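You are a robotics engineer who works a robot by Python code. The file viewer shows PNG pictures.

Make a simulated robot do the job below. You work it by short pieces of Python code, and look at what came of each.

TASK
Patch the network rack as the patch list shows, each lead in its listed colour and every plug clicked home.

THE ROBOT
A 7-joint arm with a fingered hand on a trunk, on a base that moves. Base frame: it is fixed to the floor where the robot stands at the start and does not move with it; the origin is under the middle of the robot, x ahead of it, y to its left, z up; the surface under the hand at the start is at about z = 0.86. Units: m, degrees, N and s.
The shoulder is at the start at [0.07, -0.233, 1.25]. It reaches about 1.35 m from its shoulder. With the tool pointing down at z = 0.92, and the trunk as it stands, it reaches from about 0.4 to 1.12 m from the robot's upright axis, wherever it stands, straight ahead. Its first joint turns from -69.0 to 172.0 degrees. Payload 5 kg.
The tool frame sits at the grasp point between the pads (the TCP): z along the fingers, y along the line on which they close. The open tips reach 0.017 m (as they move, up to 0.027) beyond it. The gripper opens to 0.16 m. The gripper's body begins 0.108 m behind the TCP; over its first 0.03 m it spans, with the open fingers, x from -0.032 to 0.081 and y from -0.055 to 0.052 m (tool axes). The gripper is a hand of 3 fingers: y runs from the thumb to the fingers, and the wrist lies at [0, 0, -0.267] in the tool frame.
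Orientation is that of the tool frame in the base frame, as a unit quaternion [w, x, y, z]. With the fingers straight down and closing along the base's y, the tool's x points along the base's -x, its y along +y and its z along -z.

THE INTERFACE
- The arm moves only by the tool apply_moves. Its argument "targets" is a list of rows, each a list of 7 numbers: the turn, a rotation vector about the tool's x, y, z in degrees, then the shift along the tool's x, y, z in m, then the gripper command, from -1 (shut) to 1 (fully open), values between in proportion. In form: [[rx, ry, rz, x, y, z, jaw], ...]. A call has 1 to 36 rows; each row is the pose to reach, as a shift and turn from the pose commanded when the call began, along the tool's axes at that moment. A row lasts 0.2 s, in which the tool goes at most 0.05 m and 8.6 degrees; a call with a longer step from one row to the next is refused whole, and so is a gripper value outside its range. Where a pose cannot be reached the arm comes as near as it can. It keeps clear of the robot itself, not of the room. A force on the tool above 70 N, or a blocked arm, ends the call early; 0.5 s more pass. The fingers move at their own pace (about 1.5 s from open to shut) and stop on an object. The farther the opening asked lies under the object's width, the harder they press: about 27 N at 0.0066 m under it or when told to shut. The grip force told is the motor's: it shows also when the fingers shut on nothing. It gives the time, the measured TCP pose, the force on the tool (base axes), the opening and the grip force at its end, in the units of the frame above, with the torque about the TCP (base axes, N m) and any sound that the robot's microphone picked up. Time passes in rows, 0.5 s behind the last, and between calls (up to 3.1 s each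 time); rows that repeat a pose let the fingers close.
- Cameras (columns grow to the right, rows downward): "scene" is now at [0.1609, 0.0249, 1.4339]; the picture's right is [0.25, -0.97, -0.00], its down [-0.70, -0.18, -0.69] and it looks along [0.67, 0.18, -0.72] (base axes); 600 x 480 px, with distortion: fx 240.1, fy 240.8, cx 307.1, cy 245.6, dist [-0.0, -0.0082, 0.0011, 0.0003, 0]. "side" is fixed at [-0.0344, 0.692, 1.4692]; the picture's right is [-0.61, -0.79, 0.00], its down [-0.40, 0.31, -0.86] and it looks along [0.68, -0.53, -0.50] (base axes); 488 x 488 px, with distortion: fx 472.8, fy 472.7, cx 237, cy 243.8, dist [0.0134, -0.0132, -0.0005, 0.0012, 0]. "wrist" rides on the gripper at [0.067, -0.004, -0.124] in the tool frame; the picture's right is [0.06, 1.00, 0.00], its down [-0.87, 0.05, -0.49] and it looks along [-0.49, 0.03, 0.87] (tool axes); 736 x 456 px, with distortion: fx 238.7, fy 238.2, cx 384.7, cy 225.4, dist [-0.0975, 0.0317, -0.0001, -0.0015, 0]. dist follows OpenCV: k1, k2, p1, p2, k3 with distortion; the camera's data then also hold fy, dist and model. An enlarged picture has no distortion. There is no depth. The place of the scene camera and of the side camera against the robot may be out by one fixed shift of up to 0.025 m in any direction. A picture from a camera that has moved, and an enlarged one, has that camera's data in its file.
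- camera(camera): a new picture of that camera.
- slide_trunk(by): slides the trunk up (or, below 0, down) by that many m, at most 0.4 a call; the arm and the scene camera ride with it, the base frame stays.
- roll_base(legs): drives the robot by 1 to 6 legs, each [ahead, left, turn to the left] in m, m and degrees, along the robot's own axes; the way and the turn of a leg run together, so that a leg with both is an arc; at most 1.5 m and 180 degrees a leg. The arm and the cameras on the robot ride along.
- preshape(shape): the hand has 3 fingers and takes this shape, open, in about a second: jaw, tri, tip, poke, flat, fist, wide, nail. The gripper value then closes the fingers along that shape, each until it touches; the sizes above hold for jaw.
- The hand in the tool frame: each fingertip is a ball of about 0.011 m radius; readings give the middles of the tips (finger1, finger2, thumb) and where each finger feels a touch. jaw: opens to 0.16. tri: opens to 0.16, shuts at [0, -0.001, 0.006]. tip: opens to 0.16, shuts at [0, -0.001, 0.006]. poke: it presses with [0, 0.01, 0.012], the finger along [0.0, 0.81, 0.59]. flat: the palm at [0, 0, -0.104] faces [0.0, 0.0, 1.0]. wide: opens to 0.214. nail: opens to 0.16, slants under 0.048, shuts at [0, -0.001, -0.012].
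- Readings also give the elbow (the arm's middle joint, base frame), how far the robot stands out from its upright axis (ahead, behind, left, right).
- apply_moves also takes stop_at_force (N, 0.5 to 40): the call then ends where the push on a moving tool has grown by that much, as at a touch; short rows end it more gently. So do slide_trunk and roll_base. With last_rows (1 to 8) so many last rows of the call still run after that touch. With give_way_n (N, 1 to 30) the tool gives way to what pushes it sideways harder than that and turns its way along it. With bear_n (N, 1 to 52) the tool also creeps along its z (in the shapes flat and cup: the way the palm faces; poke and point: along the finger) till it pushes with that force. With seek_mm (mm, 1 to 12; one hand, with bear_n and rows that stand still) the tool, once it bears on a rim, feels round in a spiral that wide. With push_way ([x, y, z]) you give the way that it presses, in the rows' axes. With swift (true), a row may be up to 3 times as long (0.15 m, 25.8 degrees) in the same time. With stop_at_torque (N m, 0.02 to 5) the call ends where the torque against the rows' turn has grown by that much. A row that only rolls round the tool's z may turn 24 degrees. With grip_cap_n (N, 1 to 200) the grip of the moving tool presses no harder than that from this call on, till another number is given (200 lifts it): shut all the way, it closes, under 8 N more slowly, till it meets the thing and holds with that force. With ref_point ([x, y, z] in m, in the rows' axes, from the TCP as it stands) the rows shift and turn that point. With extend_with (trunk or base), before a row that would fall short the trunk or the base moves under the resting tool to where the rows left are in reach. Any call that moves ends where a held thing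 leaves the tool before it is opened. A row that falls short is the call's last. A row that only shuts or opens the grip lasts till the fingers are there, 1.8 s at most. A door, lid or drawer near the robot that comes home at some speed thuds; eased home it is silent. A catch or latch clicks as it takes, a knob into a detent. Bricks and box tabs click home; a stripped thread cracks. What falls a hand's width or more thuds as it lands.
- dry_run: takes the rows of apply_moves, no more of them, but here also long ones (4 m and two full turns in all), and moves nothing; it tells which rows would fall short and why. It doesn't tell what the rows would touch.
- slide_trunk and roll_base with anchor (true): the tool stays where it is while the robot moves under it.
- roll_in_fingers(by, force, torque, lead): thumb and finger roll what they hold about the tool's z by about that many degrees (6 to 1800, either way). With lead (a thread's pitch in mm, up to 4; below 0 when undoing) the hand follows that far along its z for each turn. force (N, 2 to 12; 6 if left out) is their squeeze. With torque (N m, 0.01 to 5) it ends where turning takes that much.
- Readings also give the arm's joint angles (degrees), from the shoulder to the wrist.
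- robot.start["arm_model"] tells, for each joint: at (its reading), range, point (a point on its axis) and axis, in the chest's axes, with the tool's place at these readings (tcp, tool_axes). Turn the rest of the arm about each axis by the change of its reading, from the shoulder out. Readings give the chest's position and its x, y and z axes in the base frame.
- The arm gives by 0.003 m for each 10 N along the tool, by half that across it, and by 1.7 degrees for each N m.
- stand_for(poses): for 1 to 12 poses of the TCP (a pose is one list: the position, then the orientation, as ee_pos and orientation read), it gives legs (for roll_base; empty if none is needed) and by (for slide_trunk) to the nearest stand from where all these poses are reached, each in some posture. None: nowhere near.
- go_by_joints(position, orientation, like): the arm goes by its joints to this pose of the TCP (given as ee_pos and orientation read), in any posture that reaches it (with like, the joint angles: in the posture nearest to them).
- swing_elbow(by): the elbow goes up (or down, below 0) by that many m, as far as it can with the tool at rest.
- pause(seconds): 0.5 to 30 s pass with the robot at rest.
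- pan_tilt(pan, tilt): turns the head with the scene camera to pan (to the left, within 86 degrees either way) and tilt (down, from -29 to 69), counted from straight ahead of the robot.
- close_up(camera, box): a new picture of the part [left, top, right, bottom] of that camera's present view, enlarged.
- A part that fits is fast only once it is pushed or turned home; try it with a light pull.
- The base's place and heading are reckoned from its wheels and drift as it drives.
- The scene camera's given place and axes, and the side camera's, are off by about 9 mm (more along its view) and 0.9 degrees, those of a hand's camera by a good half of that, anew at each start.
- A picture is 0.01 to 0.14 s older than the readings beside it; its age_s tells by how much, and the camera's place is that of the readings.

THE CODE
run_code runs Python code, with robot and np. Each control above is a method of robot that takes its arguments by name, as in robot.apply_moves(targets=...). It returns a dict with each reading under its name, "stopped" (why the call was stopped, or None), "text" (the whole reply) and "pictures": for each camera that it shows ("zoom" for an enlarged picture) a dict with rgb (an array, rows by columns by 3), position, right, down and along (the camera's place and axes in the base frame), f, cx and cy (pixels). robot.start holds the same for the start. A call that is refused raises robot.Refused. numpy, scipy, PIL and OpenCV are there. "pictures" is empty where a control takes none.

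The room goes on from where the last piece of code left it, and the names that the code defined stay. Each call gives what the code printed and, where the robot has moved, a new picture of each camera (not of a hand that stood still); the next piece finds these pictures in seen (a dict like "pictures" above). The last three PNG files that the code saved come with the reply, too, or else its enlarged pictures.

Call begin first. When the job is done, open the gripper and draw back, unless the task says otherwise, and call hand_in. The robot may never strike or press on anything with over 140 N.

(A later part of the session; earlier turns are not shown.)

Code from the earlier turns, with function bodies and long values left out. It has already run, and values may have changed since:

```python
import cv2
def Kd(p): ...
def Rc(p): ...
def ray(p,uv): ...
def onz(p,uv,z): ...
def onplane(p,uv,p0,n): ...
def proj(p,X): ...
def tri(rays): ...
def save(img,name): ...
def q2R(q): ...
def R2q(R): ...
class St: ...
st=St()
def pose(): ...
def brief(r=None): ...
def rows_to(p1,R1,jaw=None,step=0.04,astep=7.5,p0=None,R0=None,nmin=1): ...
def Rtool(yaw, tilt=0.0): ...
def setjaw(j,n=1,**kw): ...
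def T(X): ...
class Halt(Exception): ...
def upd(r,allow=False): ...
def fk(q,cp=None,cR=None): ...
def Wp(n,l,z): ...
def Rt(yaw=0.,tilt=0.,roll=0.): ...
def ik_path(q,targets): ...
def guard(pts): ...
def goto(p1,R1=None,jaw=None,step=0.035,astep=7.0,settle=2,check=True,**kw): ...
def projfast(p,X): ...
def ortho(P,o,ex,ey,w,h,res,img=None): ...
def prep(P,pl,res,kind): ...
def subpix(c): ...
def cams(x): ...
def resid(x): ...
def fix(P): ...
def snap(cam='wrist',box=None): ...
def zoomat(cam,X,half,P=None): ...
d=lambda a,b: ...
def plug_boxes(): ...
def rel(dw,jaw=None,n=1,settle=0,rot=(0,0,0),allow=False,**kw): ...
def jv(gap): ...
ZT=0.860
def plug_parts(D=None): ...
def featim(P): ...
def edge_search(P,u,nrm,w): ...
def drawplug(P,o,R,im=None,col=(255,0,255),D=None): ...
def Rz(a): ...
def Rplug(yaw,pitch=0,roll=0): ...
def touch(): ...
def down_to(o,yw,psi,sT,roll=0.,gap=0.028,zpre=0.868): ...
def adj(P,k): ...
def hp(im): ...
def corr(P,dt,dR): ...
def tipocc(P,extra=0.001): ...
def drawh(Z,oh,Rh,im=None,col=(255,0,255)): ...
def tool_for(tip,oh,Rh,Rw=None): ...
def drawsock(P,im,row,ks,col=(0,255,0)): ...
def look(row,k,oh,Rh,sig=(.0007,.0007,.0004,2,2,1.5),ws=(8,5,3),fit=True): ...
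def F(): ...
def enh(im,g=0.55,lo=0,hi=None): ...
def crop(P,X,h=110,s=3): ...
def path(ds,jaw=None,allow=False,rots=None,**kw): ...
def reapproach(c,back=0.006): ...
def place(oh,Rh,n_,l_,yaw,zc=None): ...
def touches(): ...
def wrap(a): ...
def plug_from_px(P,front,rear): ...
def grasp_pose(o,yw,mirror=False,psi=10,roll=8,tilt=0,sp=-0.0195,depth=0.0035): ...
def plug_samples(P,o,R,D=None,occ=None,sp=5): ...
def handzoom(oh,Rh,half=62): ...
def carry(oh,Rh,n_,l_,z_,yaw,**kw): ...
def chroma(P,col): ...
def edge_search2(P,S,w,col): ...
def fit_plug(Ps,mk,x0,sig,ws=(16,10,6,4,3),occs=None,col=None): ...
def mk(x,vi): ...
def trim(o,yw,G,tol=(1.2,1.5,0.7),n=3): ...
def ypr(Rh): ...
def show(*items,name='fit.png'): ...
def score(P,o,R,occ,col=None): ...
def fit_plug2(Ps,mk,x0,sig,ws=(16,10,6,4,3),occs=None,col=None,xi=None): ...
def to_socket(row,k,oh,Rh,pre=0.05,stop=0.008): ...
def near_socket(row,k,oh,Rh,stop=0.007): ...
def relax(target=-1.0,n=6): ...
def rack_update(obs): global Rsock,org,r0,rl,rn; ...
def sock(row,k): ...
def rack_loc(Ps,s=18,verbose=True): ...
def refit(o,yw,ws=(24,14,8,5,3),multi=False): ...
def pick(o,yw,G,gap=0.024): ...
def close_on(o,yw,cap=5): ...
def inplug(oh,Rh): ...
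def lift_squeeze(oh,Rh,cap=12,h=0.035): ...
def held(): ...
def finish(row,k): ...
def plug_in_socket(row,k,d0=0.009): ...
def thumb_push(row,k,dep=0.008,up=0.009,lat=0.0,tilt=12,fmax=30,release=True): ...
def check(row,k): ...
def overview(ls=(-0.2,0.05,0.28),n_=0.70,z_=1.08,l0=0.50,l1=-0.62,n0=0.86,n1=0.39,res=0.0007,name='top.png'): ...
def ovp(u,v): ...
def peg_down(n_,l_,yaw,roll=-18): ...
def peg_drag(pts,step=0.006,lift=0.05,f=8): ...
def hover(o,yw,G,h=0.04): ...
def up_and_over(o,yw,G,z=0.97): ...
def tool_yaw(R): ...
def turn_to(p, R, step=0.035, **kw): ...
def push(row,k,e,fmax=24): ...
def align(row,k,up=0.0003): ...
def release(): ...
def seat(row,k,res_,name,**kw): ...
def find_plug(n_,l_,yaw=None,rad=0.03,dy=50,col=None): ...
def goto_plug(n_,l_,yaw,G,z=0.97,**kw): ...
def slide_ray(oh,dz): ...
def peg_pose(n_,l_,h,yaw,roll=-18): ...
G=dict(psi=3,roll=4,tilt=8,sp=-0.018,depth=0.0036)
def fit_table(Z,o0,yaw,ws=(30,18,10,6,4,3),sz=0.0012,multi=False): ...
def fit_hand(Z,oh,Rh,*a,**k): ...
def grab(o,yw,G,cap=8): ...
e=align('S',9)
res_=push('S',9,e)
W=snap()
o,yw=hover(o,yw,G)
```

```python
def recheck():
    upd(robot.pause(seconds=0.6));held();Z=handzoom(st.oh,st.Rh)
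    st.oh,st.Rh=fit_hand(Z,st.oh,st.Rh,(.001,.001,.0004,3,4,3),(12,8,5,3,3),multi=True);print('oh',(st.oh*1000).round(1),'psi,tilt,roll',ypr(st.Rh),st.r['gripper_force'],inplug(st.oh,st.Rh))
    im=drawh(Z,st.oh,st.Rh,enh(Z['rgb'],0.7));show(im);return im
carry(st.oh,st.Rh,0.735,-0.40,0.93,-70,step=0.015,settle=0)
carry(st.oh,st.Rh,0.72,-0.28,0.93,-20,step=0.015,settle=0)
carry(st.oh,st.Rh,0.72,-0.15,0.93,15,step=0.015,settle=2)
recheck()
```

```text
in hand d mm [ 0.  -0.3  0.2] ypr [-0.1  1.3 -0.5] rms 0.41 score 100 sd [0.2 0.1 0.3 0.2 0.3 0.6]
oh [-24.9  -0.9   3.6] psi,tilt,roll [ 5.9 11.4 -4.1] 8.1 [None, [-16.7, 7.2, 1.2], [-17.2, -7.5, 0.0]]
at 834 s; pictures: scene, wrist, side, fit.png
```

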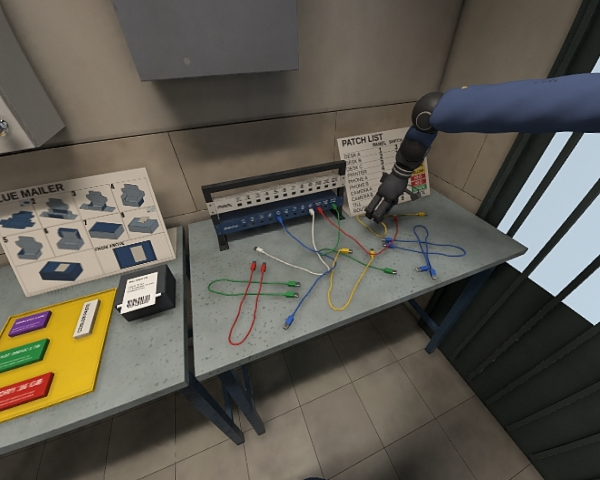

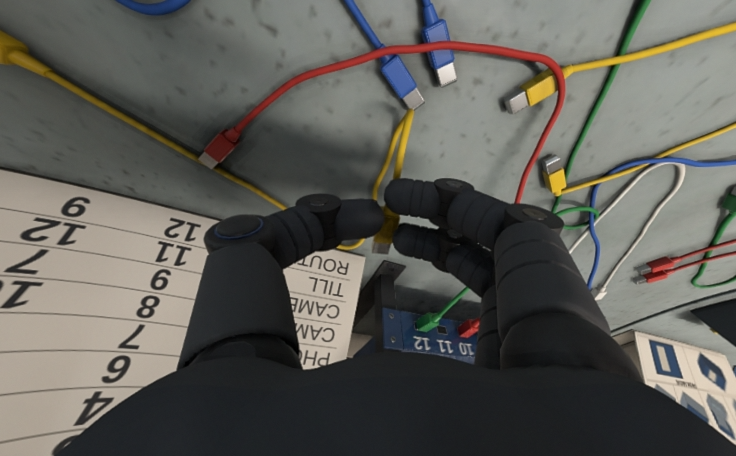

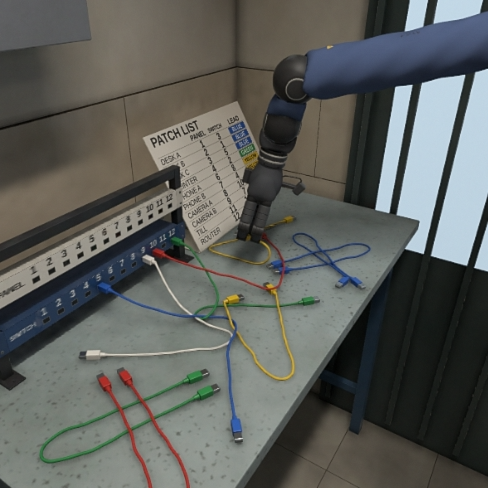

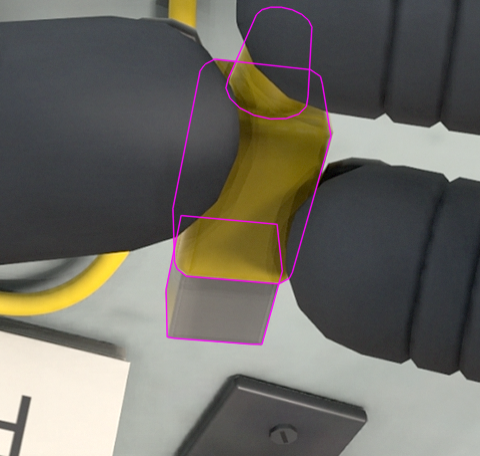

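```python
carry(st.oh,st.Rh,0.735,-0.06,0.975,10,step=0.015,settle=0)
carry(st.oh,st.Rh,0.745,0.08,0.975,0,step=0.015,settle=0)
e=align('S',8);res_=push('S',8,e);print(touches());seat('S',8,res_,'yellow Y2')
```

```text
STOPPED: stopped in row 8: the held thing left the tool; the commanded pose is now the measured one
Traceback (most recent call last):
  File "code78", line 3, in <module>
    carry(st.oh,st.Rh,0.745,0.08,0.975,0,step=0.015,settle=0)
    ~~~~~^^^^^^^^^^^^^^^^^^^^^^^^^^^^^^^^^^^^^^^^^^^^^^^^^^^^
  File "code42", line 4, in carry
    R=Rplug(yaw)@Rh.T;return goto(Wp(n_,l_,z_)-R@oh,R,**kw)
                             ~~~~^^^^^^^^^^^^^^^^^^^^^^^^^^
  File "code13", line 50, in goto
    r=upd(robot.apply_moves(targets=rows,**kw))
  File "code11", line 9, in upd
    if not (allow or st.allow): raise Halt(r['stopped'])
                                ^^^^^^^^^^^^^^^^^^^^^^^^
Halt: stopped in row 8: the held thing left the tool; the commanded pose is now the measured one
at 839 s; pictures: scene, wrist, side
```

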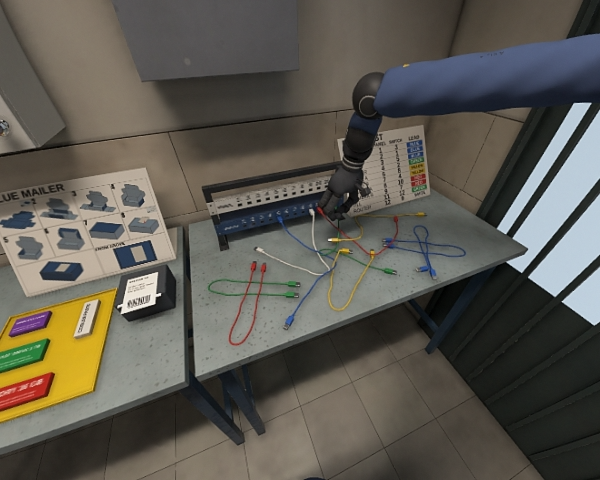

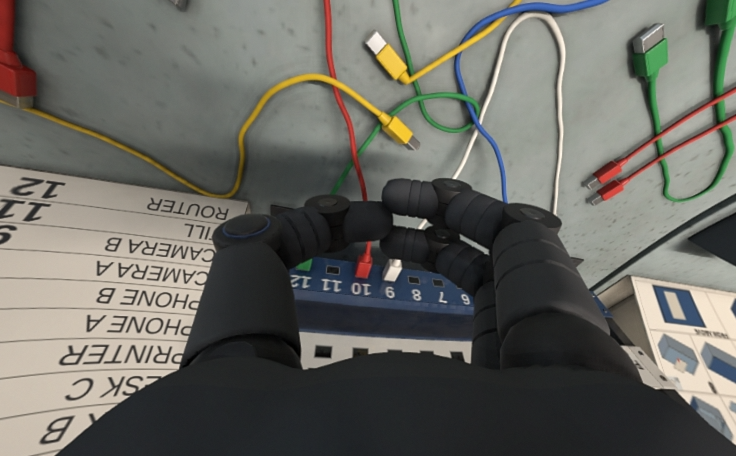

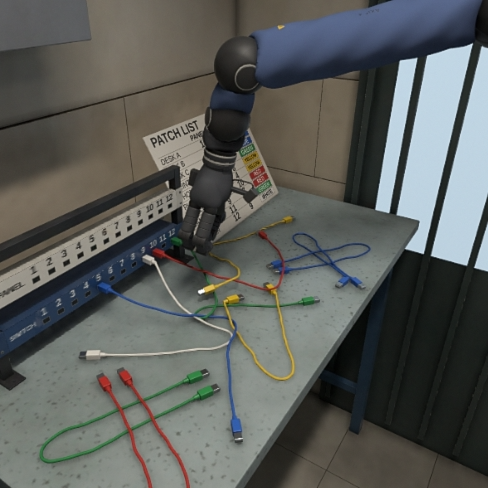

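```python
W=snap();o,yw=plug_from_px(W,(409,137),(388,121));print(T(o),yw)
setjaw(jv(0.046),grip_cap_n=5)
goto(o*[1,1,0]+Wp(0,0,0.955)+0.01*Rplug(yw)[:,0],Rt(yw,0,0),settle=3);upd(robot.pause(seconds=0.6))
o,yw,Z0=refit(o,yw,multi=True);z=zoomat('wrist',o,130)
show(enh(Z0['rgb'],0.7),drawplug(Z0,o,Rplug(yw),enh(Z0['rgb'],0.7)),enh(z['rgb'],0.7))
```

```text
[0.7013 0.0298 0.866 ] 68.20217967245314
plug [0.6976 0.0311 0.866 ] yaw 63.1 rms 0.71 sc 75 dz -0.1 |
at 843 s; pictures: scene, wrist, side, fit.png
```

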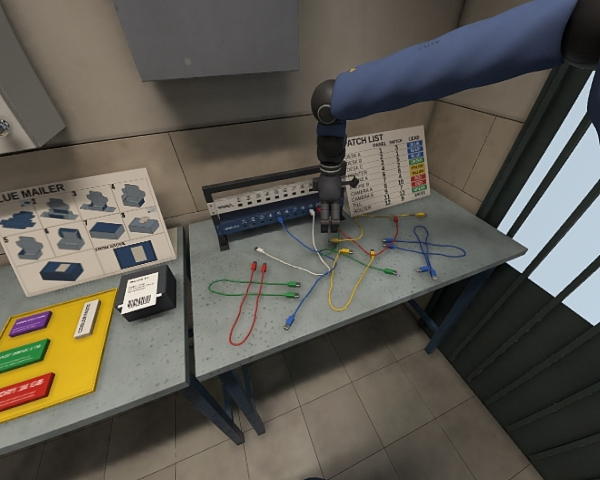

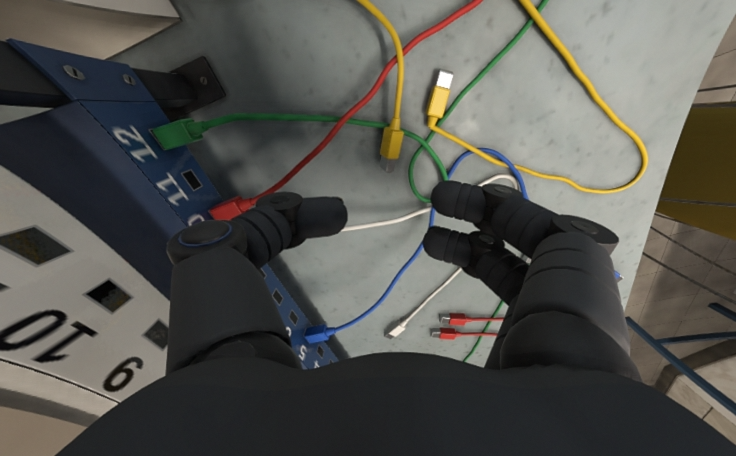

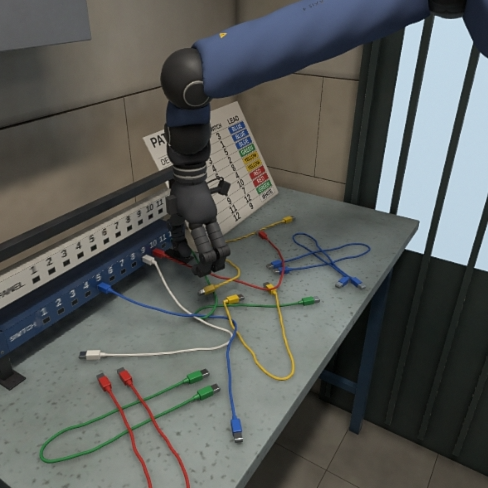

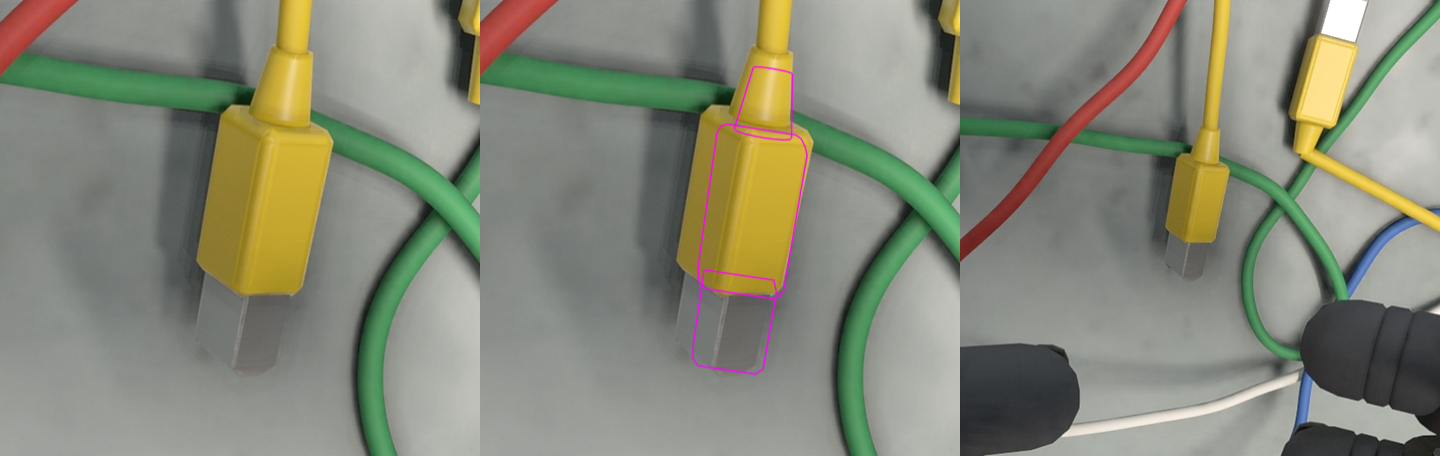

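```python
for u in[(320,77),(275,90),(242,135),(238,185),(215,195),(100,135),(333,80),(352,150)]: print(u,T(onz(W,u,ZT+0.003)))
goto(Wp(0.66,-0.03,1.0),Rt(80,0,0),settle=0);upd(robot.preshape(shape='jaw'));st.jaw=1;setjaw(1,grip_cap_n=30)
st.pegtilt=0
peg_down(0.715,-0.088,90)
peg_drag([(0.73,-0.14),(0.745,-0.215)],f=5)
goto(Wp(0.69,-0.10,0.98),Rt(60,0,0),jaw=1,settle=3)
```

```text
(320, 77) [ 0.6727 -0.0571  0.863 ]
(275, 90) [ 0.6916 -0.0933  0.863 ]
(242, 135) [ 0.7388 -0.1239  0.863 ]
(238, 185) [ 0.7978 -0.1334  0.863 ]
(215, 195) [ 0.8172 -0.1605  0.863 ]
(100, 135) [ 0.7687 -0.2514  0.863 ]
(333, 80) [ 0.6724 -0.0463  0.863 ]
(352, 150) [ 0.7305 -0.019   0.863 ]
STOPPED: stopped in row 10: the force on the tool changed by as much as was asked; the commanded pose now lies on the row's line, as far along as the tool got
peg at [ 0.7155 -0.0866  0.8709] [None, None, None] None
drag end [-0.6  0.1  0.2] [None, None, None]
at 863 s; pictures: scene, wrist, side
```

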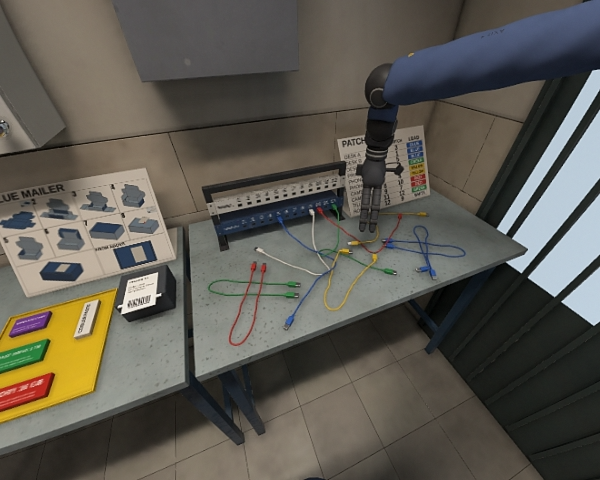

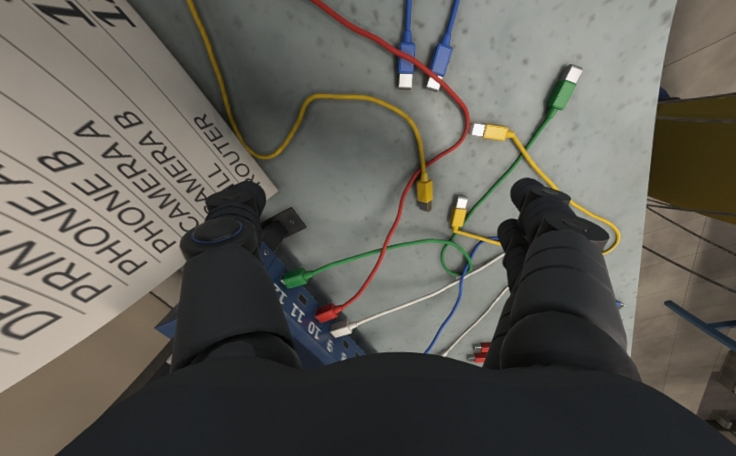

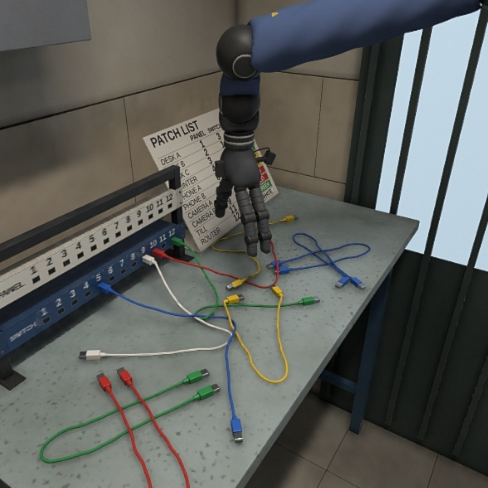

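```python
W=snap()
for u in[(425,190),(421,150),(405,112),(370,98),(315,96),(395,128),(380,45),(405,75)]: print(u,T(onz(W,u,ZT+0.003)))
q=T(onz(W,(394,128),ZT+0.003))
peg_down(q[0],q[1],90)
peg_drag([(q[0]+0.035,q[1]-0.05),(q[0]+0.06,q[1]-0.10)],f=5)
goto(Wp(0.69,-0.12,0.96),Rt(90,0,0),jaw=1,settle=3)
```

```text
(425, 190) [ 0.6682 -0.0474  0.863 ]
(421, 150) [ 0.655  -0.0906  0.863 ]
(405, 112) [ 0.6546 -0.1315  0.863 ]
(370, 98) [ 0.6791 -0.1577  0.863 ]
(315, 96) [ 0.7248 -0.1833  0.863 ]
(395, 128) [ 0.6698 -0.1223  0.863 ]
(380, 45) [ 0.6509 -0.1918  0.863 ]
(405, 75) [ 0.6412 -0.1606  0.863 ]
STOPPED: stopped in row 10: the force on the tool changed by as much as was asked; the commanded pose now lies on the row's line, as far along as the tool got
peg at [ 0.674  -0.1261  0.872 ] [None, None, None] None
drag end [-1.   1.3  2.2] [None, None, None]
at 880 s; pictures: scene, wrist, side
```

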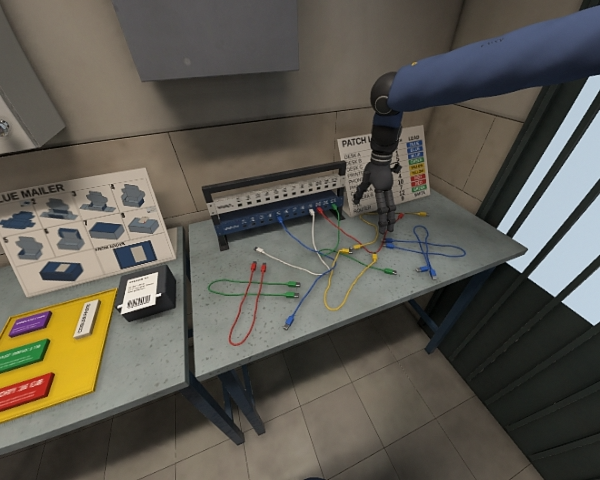

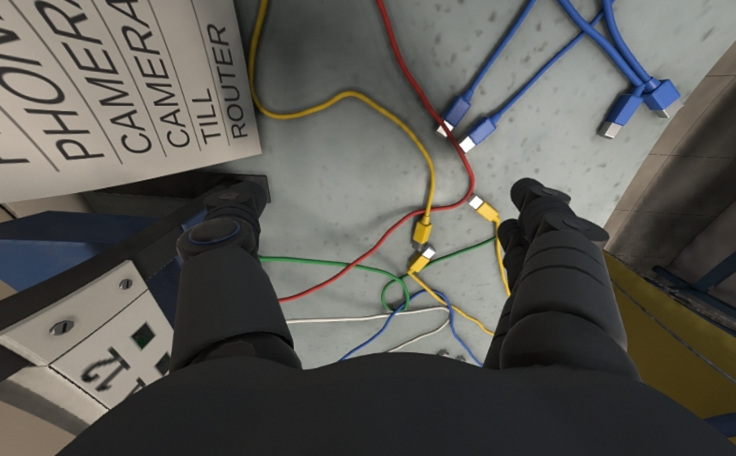

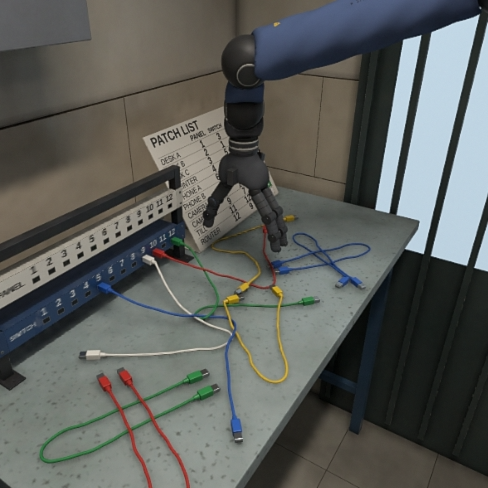

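```python
W=snap();o,yw=plug_from_px(W,(421,243),(425,222));print(T(o),yw)
goto(Wp(0.66,-0.06,0.99),Rt(85,0,0),settle=0);upd(robot.preshape(shape='nail'));st.jaw=1;setjaw(jv(0.046),grip_cap_n=5)
goto(o*[1,1,0]+Wp(0,0,0.93)+0.01*Rplug(yw)[:,0],Rt(yw,0,0),settle=3);upd(robot.pause(seconds=0.6))
def fit_free(Zs,o0,yaw,rolls=range(-90,90,15),zr=0.004,n=60):
    def mk(x,vi): return x[:3].copy(),Rplug(x[3],x[4],x[5]),None
    occs=[tipocc(Z) for Z in Zs];rng=np.random.default_rng(2);res_=[]
    for ro in rolls:
        x0=np.array([o0[0],o0[1],ZT+0.007,yaw,0,ro]);C=x0+rng.normal(size=(n,6))*[.003,.003,.001,6,6,4];C[0]=x0
        sc=[sum(score(Z,*mk(c,0)[:2],oc) for Z,oc in zip(Zs,occs)) for c in C];xi=C[int(np.argmax(sc))]
        x,rms,sd=fit_plug2(Zs,mk,x0,[.006,.006,zr*0.3,10,10,15],(18,10,6,4,3),occs,xi=xi)
        res_.append((sum(score(Z,*mk(x,0)[:2],oc) for Z,oc in zip(Zs,occs)),x,rms))
    res_.sort(key=lambda t:-t[0])
    for sc,x,rms in res_[:3]: print('%.0f'%sc,T(x[:3]),x[3:].round(1),'%.2f'%rms)
    x=res_[0][1];return x[:3],x[3:]
Z0=zoomat('wrist',o-0.008*Rplug(yw)[:,0],62);z=zoomat('wrist',o,130)
o,a=fit_free([Z0],o,yw)
show(enh(Z0['rgb'],0.7),drawplug(Z0,o,Rplug(*a),enh(Z0['rgb'],0.7)),enh(z['rgb'],0.7))
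```

```text
[ 0.6489 -0.0348  0.866 ] 89.16176178377681
196 [ 0.6496 -0.036   0.8707] [85.  -4.1 44.2] 0.57
196 [ 0.6496 -0.036   0.8707] [85.  -3.9 44.7] 0.57
196 [ 0.6496 -0.036   0.8708] [85.  -3.8 44.5] 0.58
at 887 s; pictures: scene, wrist, side, fit.png
```

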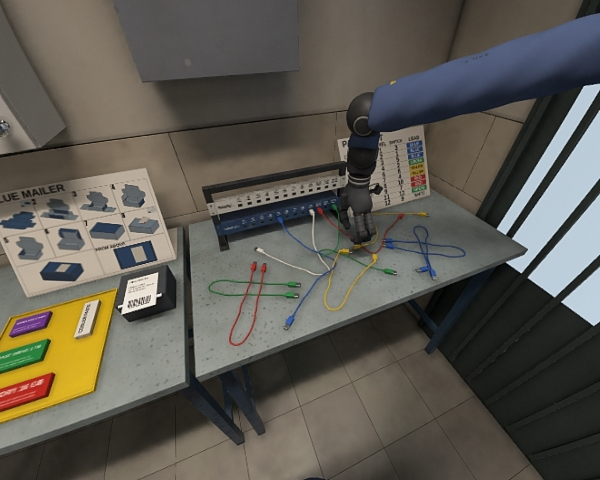

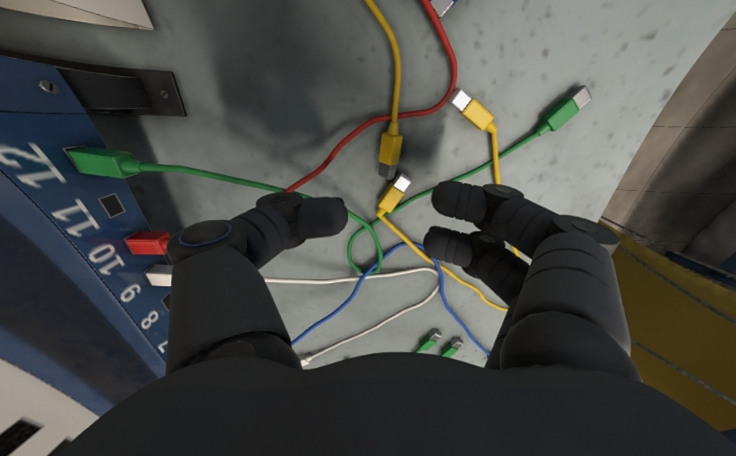

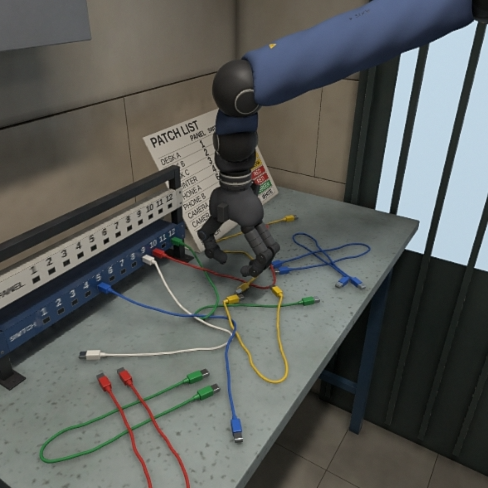

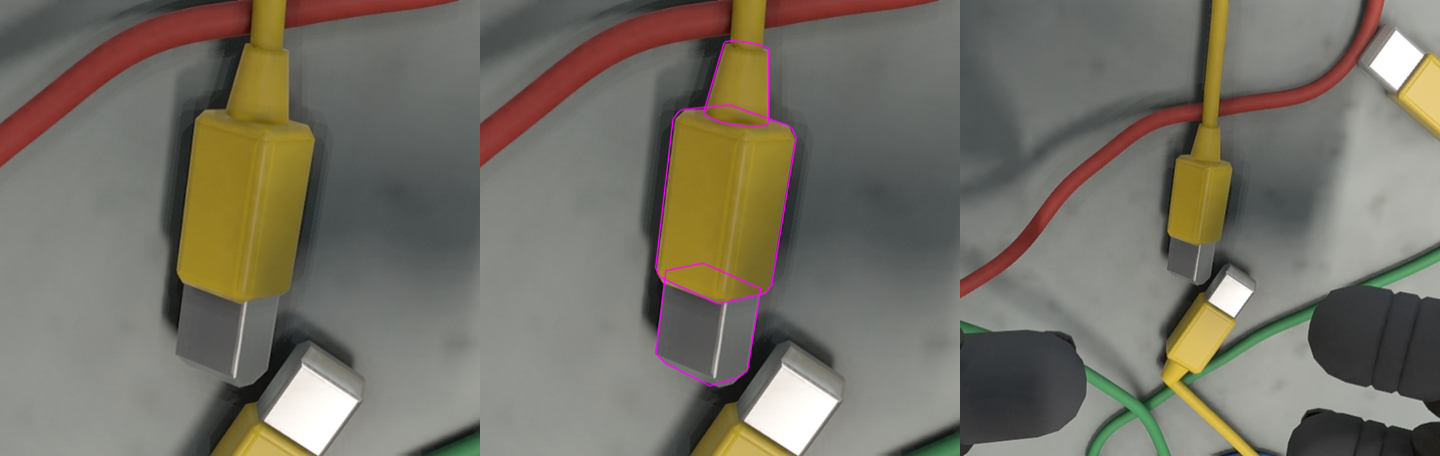

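```python
def tumble(o,yw,side=+1,h0=0.018,t0=0.0,travel=0.012,s=-0.012):
    # press the thumb on top and roll the plug toward its left (side=+1) or right (-1)
    p0,R0=pose();goto([p0[0],p0[1],max(p0[2],0.985)],R0,settle=0)
    if st.r['shape']!='jaw': upd(robot.preshape(shape='jaw'));st.jaw=1
    setjaw(1,grip_cap_n=30)
    Rp_=Rplug(yw);hy=st.tumble_yaw;R=Rt(hy,0,-14);tb=np.array([0,-0.0923,0.0058])
    X=o+Rp_@[s,t0,0];X[2]=ZT+h0+0.011
    turn_to(X+[0,0,0.06]-R@tb,R);goto(X+[0,0,0.008]-R@tb,R,step=0.015,settle=3,stop_at_force=2);upd(robot.pause(seconds=0.5))
    p,Rn=pose();d=(X-(p+Rn@tb))*[1,1,0];rel(d+[0,0,-0.002],n=2,settle=2,stop_at_force=2)
    rel([0,0,-0.012],n=14,stop_at_force=2);p,Rn=pose();t=touches();print('touch',t[2],None if t[2] is None else (Rp_.T@(p+Rn@t[2]-o)*1000).round(1),'ball height',(p+Rn@tb)[2]-ZT-0.011)
    hh=(p+Rn@tb)[2]-ZT-0.011
    ds=[]
    for f in np.linspace(0,1,15)[1:]:
        ds.append(Rp_@[0,side*travel*f,0]+[0,0,-(hh-0.0115)*f**2-0.0004])
    path(ds,stop_at_force=7);print(F(),touches());rel([0,0,0.05],n=6,settle=1)
st.tumble_yaw=85
tumble(o,a[0],+1,t0=-0.001)
goto(o*[1,1,0]+Wp(0,0,0.95)+0.02*Rplug(85)[:,0],Rt(85,0,0),jaw=jv(0.09),settle=3);upd(robot.pause(seconds=0.6))
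o=o+Rplug(85)[:,1]*0.008
Z0=zoomat('wrist',o-0.008*Rplug(85)[:,0],62);o,a=fit_free([Z0],o,85,rolls=range(-15,90,15))
show(enh(Z0['rgb'],0.7),drawplug(Z0,o,Rplug(*a),enh(Z0['rgb'],0.7)))
```

```text
STOPPED: stopped in row 12: the force on the tool changed by as much as was asked; the commanded pose now lies on the row's line, as far along as the tool got
touch [ 0.0004 -0.0911  0.0166] [-13.3   3.3   6.1] ball height 0.015993446313889225
[-0.2  1.   0.6] [None, None, None]
183 [ 0.6437 -0.0378  0.8707] [86.1 -1.6 42.3] 0.46
183 [ 0.6437 -0.0378  0.8707] [86.1 -1.5 42.6] 0.46
182 [ 0.6437 -0.0378  0.8708] [86.1 -1.6 41.2] 0.46
at 906 s; pictures: scene, wrist, side, fit.png
```

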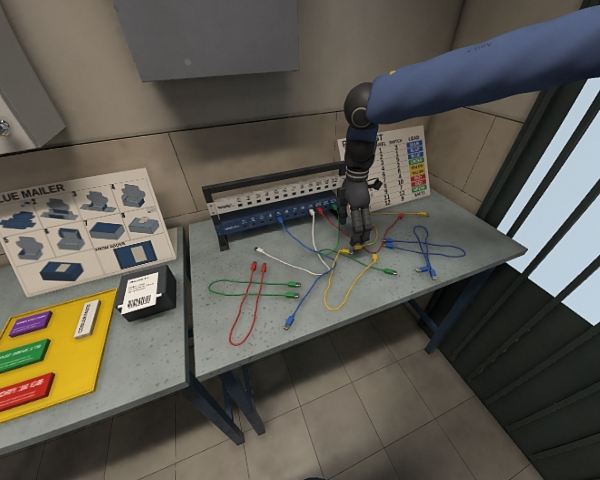

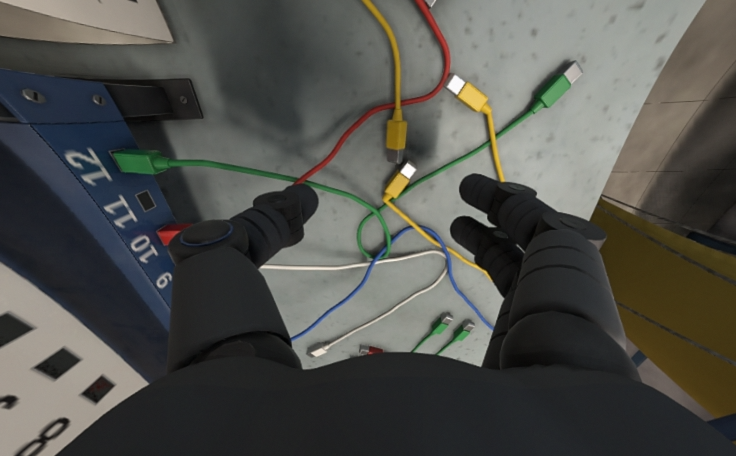

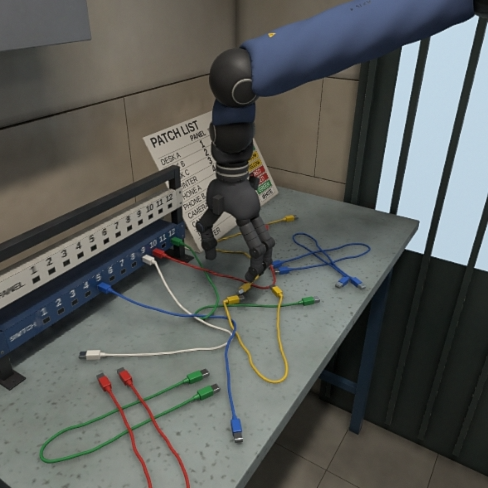

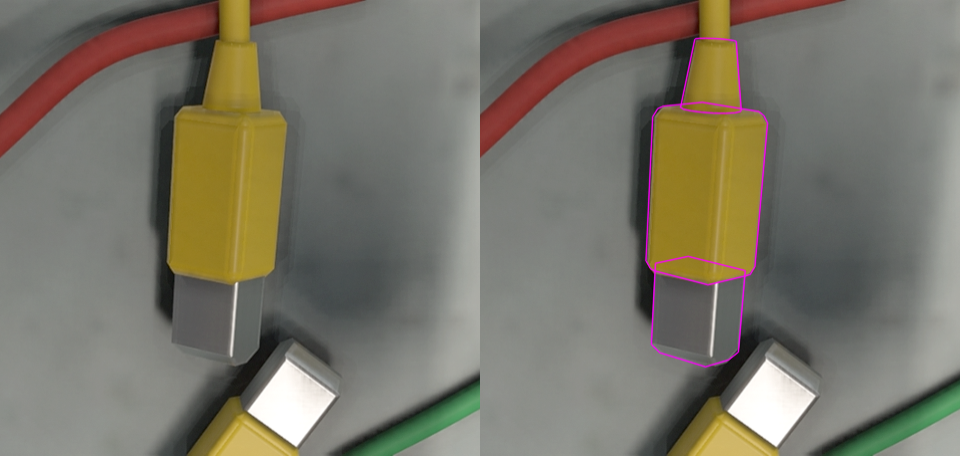

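```python
goto(pose()[0]+[0,0,0.03],settle=0);upd(robot.preshape(shape='nail'));st.jaw=1;setjaw(jv(0.028),grip_cap_n=4)
yw=a[0];oo=o.copy();v=oo-Z0['position'];oo=oo+v*(0.8693-oo[2])/v[2]
def diag_pose(o,yw,roll=-6,psi=18,sp=-0.016,h=0.0):
    R=Rt(yw+psi,0,roll);c=np.array([-0.0075,-0.0011,-0.012]);X=o+Rplug(yw)@[sp,0,0];X[2]=ZT+0.0135+h;return X-R@c,R
p,R=diag_pose(oo,yw);goto(p+[0,0,0.04],R,settle=1);goto(p+[0,0,0.016],R,step=0.012,settle=3,stop_at_force=2);upd(robot.pause(seconds=0.7))
Z0=zoomat('wrist',oo-0.008*Rplug(yw)[:,0],62);o,a=fit_free([Z0],oo,yw,rolls=(30,45),zr=0.002);v=o-Z0['position'];oo=o+v*(0.8693-o[2])/v[2]
p,R=diag_pose(oo,a[0]);d=p-Z0['tp'];print(d*1000)
path([d*[.6,.6,.2],d*[1,1,.4]]+[d*[1,1,f] for f in(.55,.7,.8,.9,1,1.05,1.1,1.15,1.2,1.2)],stop_at_force=1.5);upd(robot.pause(seconds=0.6));print(touches(),T(pose()[0]-p)*1000)
Z1=zoomat('wrist',oo-0.008*Rplug(yw)[:,0],62)
setjaw(-1,n=1,grip_cap_n=4);upd(robot.pause(seconds=1.5));print('grip',st.r['gripper_force'],st.r['fingertips'],touches())
Z2=zoomat('wrist',oo-0.008*Rplug(yw)[:,0],62)
rel([0,0,0.02],n=6,settle=1);upd(robot.pause(seconds=1));print('grip',st.r['gripper_force'],st.r['fingertips'],touches())
Z3=zoomat('wrist',oo+[0,0,0.02]-0.008*Rplug(yw)[:,0],62)
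show(enh(Z1['rgb'],0.7),enh(Z2['rgb'],0.7),enh(Z3['rgb'],0.7))
```

```text
197 [ 0.6431 -0.0375  0.8706] [87.3  0.9 42.8] 0.79
197 [ 0.6426 -0.0364  0.8691] [86.5  1.7 38.4] 0.69
[ -0.0783   0.4602 -18.1195]
STOPPED: stopped in row 7: the force on the tool changed by as much as was asked; the commanded pose now lies on the row's line, as far along as the tool got
[None, None, None] [ 0.8019 -0.2857  3.2193]
grip 4.0 [[0.0152, 0.0105, -0.0122], [-0.015, 0.0118, -0.0117], [0.0009, -0.0186, -0.013]] [array([ 0.0105,  0.0039, -0.0023]), array([-0.0142,  0.0047, -0.0049]), array([-0.0041, -0.0098, -0.0028])]
grip 3.9 [[0.0152, 0.0105, -0.0122], [-0.015, 0.0118, -0.0117], [0.0009, -0.0186, -0.013]] [array([ 0.0087,  0.0045, -0.002 ]), array([-0.0133,  0.0052, -0.0045]), array([-0.0043, -0.0099, -0.0014])]
at 922 s; pictures: scene, wrist, side, fit.png
```

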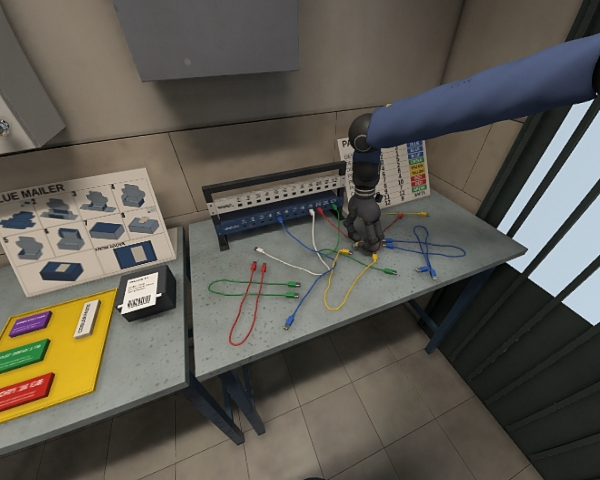

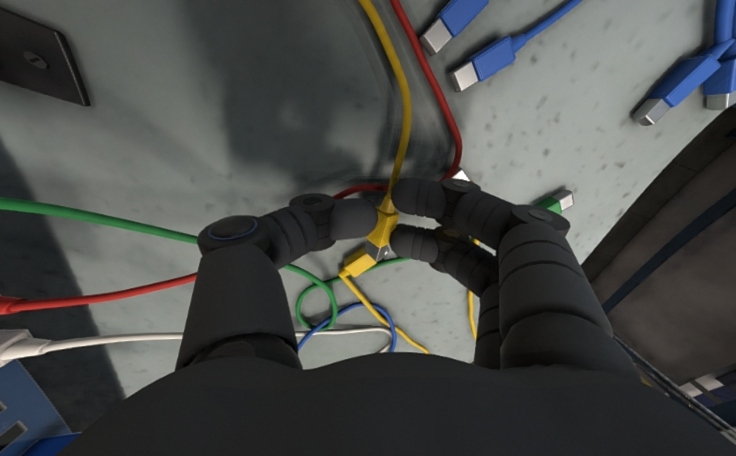

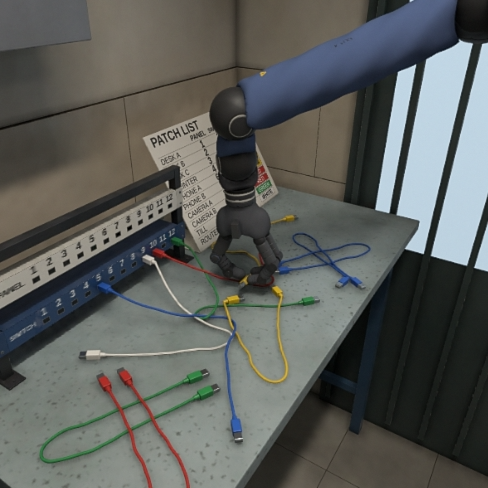

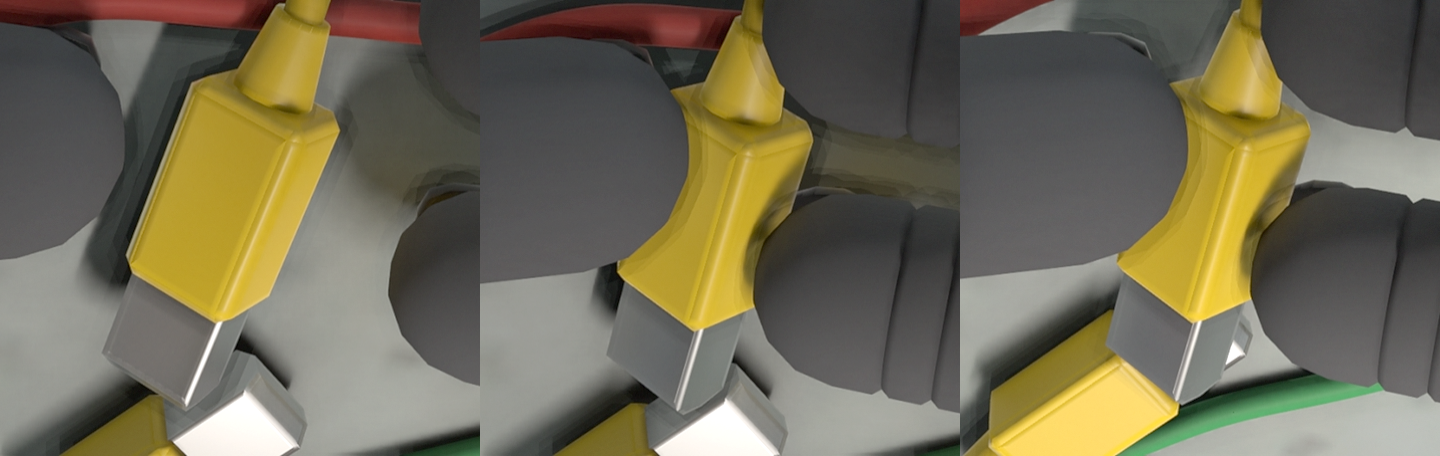

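```python
import inspect
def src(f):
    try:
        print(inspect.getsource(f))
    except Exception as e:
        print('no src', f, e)
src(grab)
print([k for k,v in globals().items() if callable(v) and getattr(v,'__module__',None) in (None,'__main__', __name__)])
r=robot.pause(seconds=0.5)
print(r['text'])
```

```text
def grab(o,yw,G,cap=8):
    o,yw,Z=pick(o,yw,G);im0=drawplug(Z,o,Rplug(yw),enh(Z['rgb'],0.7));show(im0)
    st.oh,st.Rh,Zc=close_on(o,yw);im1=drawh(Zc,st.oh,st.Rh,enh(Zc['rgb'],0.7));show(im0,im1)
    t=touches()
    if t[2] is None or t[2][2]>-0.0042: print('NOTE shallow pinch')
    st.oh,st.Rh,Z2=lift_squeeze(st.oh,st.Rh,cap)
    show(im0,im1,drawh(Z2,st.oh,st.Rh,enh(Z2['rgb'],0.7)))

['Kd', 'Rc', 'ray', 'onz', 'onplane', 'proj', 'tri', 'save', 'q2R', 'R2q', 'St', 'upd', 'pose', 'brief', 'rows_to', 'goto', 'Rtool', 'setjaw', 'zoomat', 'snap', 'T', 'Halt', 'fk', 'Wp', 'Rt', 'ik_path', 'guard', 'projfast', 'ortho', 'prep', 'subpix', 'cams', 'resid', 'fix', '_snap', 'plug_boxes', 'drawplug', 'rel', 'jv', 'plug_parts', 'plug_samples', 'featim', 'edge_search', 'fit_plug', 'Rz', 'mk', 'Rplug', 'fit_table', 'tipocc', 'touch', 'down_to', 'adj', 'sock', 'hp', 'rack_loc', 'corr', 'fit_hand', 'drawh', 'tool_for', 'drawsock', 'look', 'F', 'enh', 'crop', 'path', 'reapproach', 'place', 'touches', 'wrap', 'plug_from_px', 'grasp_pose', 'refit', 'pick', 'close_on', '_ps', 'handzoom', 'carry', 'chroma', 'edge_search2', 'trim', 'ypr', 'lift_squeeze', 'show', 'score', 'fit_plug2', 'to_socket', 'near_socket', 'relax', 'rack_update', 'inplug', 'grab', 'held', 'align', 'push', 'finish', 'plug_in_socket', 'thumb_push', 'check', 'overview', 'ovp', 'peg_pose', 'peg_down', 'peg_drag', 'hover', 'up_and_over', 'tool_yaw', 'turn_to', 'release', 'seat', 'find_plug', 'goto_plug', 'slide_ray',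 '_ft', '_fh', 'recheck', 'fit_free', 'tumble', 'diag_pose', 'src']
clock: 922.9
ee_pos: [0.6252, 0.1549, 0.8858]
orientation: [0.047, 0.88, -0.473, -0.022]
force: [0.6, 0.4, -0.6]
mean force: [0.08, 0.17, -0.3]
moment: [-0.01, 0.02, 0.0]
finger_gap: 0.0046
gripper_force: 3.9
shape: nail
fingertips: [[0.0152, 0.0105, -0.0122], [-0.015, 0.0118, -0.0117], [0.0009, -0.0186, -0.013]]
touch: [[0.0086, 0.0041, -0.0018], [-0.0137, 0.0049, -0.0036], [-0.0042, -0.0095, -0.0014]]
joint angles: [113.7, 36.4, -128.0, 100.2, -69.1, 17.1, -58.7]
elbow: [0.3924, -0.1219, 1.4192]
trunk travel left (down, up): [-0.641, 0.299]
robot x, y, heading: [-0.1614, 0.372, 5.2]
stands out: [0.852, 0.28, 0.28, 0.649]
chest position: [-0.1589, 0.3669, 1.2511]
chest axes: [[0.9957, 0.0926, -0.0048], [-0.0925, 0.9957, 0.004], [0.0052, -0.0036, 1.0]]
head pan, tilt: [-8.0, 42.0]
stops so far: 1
at 923 s; pictures: scene, wrist, side
```

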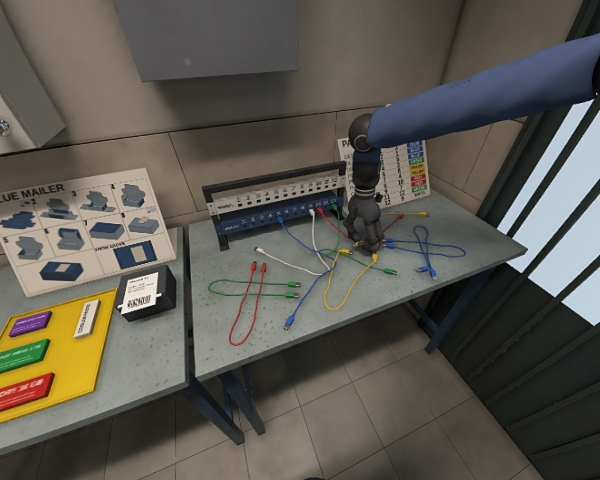

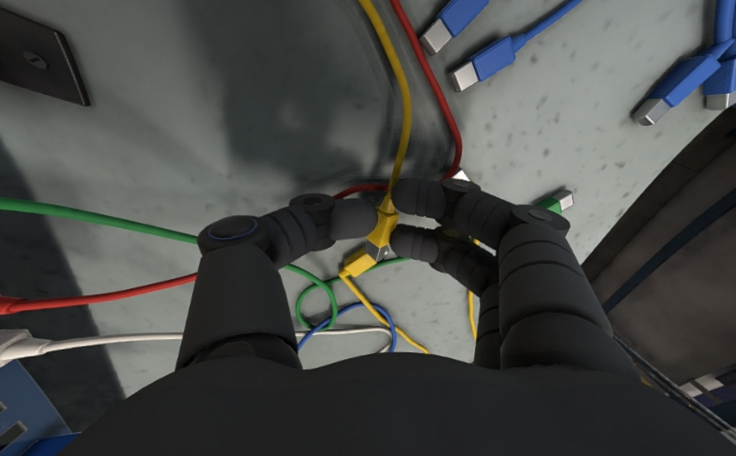

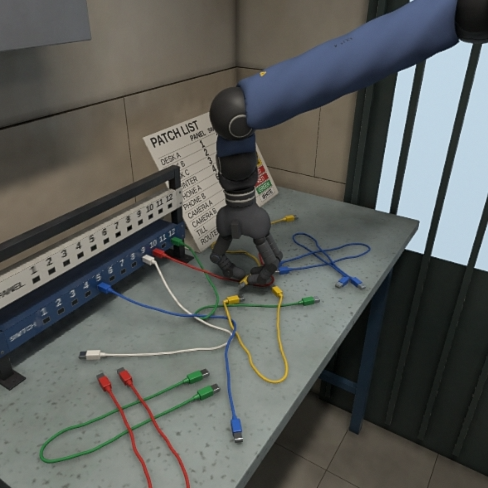

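```python
st.col='yellow';upd(robot.pause(seconds=0.5))
p,R=pose();print(T(p),tool_yaw(R),T(oo),a)
Z=zoomat('wrist',p+R@np.array([-0.012,-0.002,-0.004]),62)
def fit_air(Z,o0,yaw,rolls,n=80,sp=(.003,.003,.002)):
    def mk(x,vi): return x[:3].copy(),Rplug(x[3],x[4],x[5]),None
    occ=tipocc(Z,0.0003);rng=np.random.default_rng(2);res_=[]
    for ro in rolls:
        x0=np.array([*o0,yaw,0,ro]);C=x0+rng.normal(size=(n,6))*[*sp,6,8,4];C[0]=x0
        sc=[score(Z,*mk(c,0)[:2],occ) for c in C]
        for j in np.argsort(sc)[-2:]:
            x,rms,sd=fit_plug2([Z],mk,x0,[.005,.005,.002,10,10,15],(18,10,6,4,3),[occ],xi=C[j])
            res_.append((score(Z,*mk(x,0)[:2],occ),x,rms))
    res_.sort(key=lambda t:-t[0])
    for sc,x,rms in res_[:4]: print('%.0f'%sc,T(x[:3]),x[3:].round(1),'%.2f'%rms)
    x=res_[0][1];return x[:3],x[3:]
o1,a1=fit_air(Z,oo+[0,0,0.02],86,(30,45,60))
R1=Rplug(*a1);st.oh,st.Rh=Z['tR'].T@(o1-Z['tp']),Z['tR'].T@R1
print(st.oh*1000,ypr(st.Rh),inplug(st.oh,st.Rh))
show(enh(Z['rgb'],0.7),drawplug(Z,o1,R1,enh(Z['rgb'],0.7)))
```

```text
[ 0.6412 -0.0605  0.8858] 104.20098958037642 [ 0.6428 -0.0368  0.8693] [87.2864  0.85   42.7775]
138 [ 0.6413 -0.037   0.8884] [93.3  0.2 48.5] 0.61
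133 [ 0.6413 -0.0371  0.8884] [93.5 -0.7 48.4] 0.63
133 [ 0.6413 -0.037   0.8884] [93.4 -0.4 48.3] 0.62
133 [ 0.6413 -0.037   0.8884] [93.4 -0.5 48.4] 0.62
[-22.8278  -4.1894  -3.7558] [ 6.9 -8.4 42.1] [[-32.0, 1.1, -2.0], [-10.1, 6.0, -4.9], [-17.5, -7.8, 5.1]]
at 923 s; pictures: scene, wrist, side, fit.png
```

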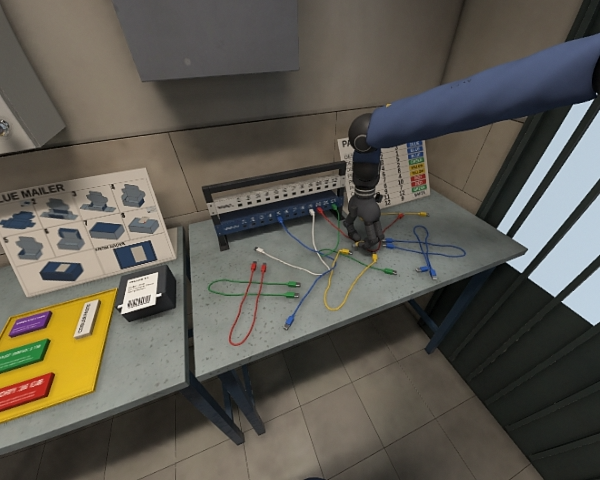

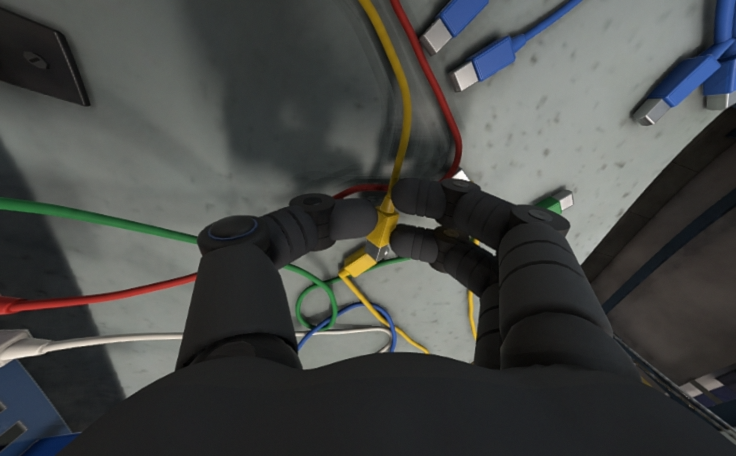

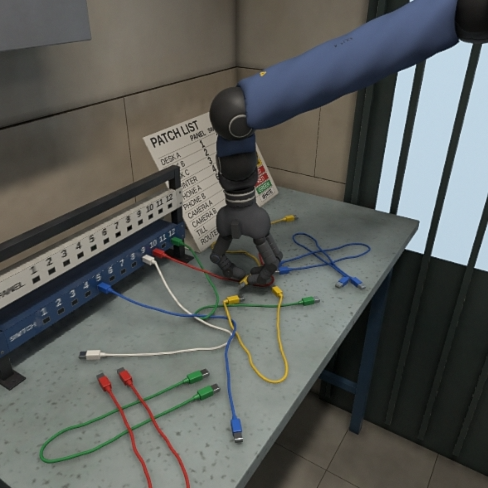

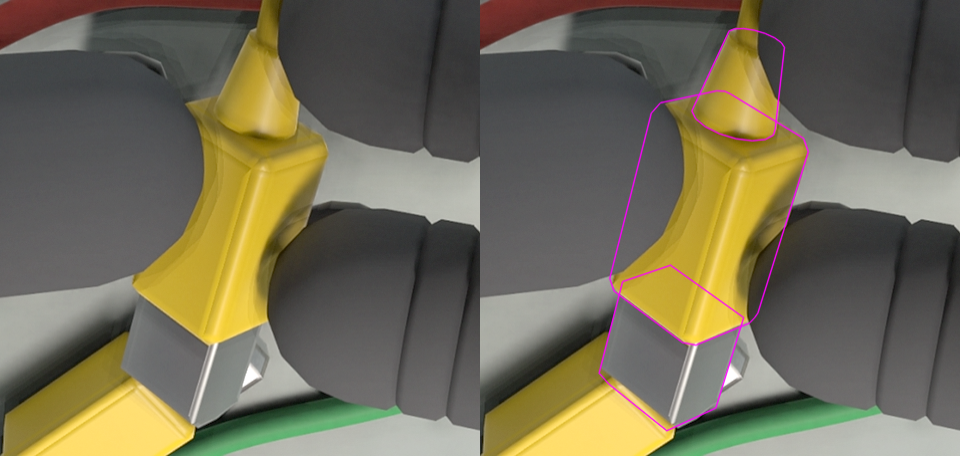

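```python
def plug_to(n_,l_,z_,yaw,pitch=0,roll=0,**kw):
    R=Rplug(yaw,pitch,roll)@st.Rh.T;return goto(Wp(n_,l_,z_)-R@st.oh,R,**kw)
plug_to(0.66,-0.04,0.95,93,0,48,step=0.015,settle=0)
plug_to(0.69,-0.04,0.985,90,0,-30,step=0.015,astep=6,settle=3);upd(robot.pause(seconds=1.0));held()
print(st.r['joint angles'],touches(),F())
S=zoomat('side',Wp(0.68,-0.15,0.92),110);W=snap()
save(np.hstack([cv2.resize(S['rgb'],(456,456)),W['rgb']]),'a.png')
```

```text
[94.6, 67.7, -122.0, 128.8, 15.0, -47.1, -106.2] [array([ 0.0089,  0.0027, -0.0027]), array([-0.0131,  0.0052, -0.0035]), array([-0.0052, -0.0087, -0.0017])] [-0.2 -0.2 -0.2]
at 930 s; pictures: scene, wrist, side, a.png
```

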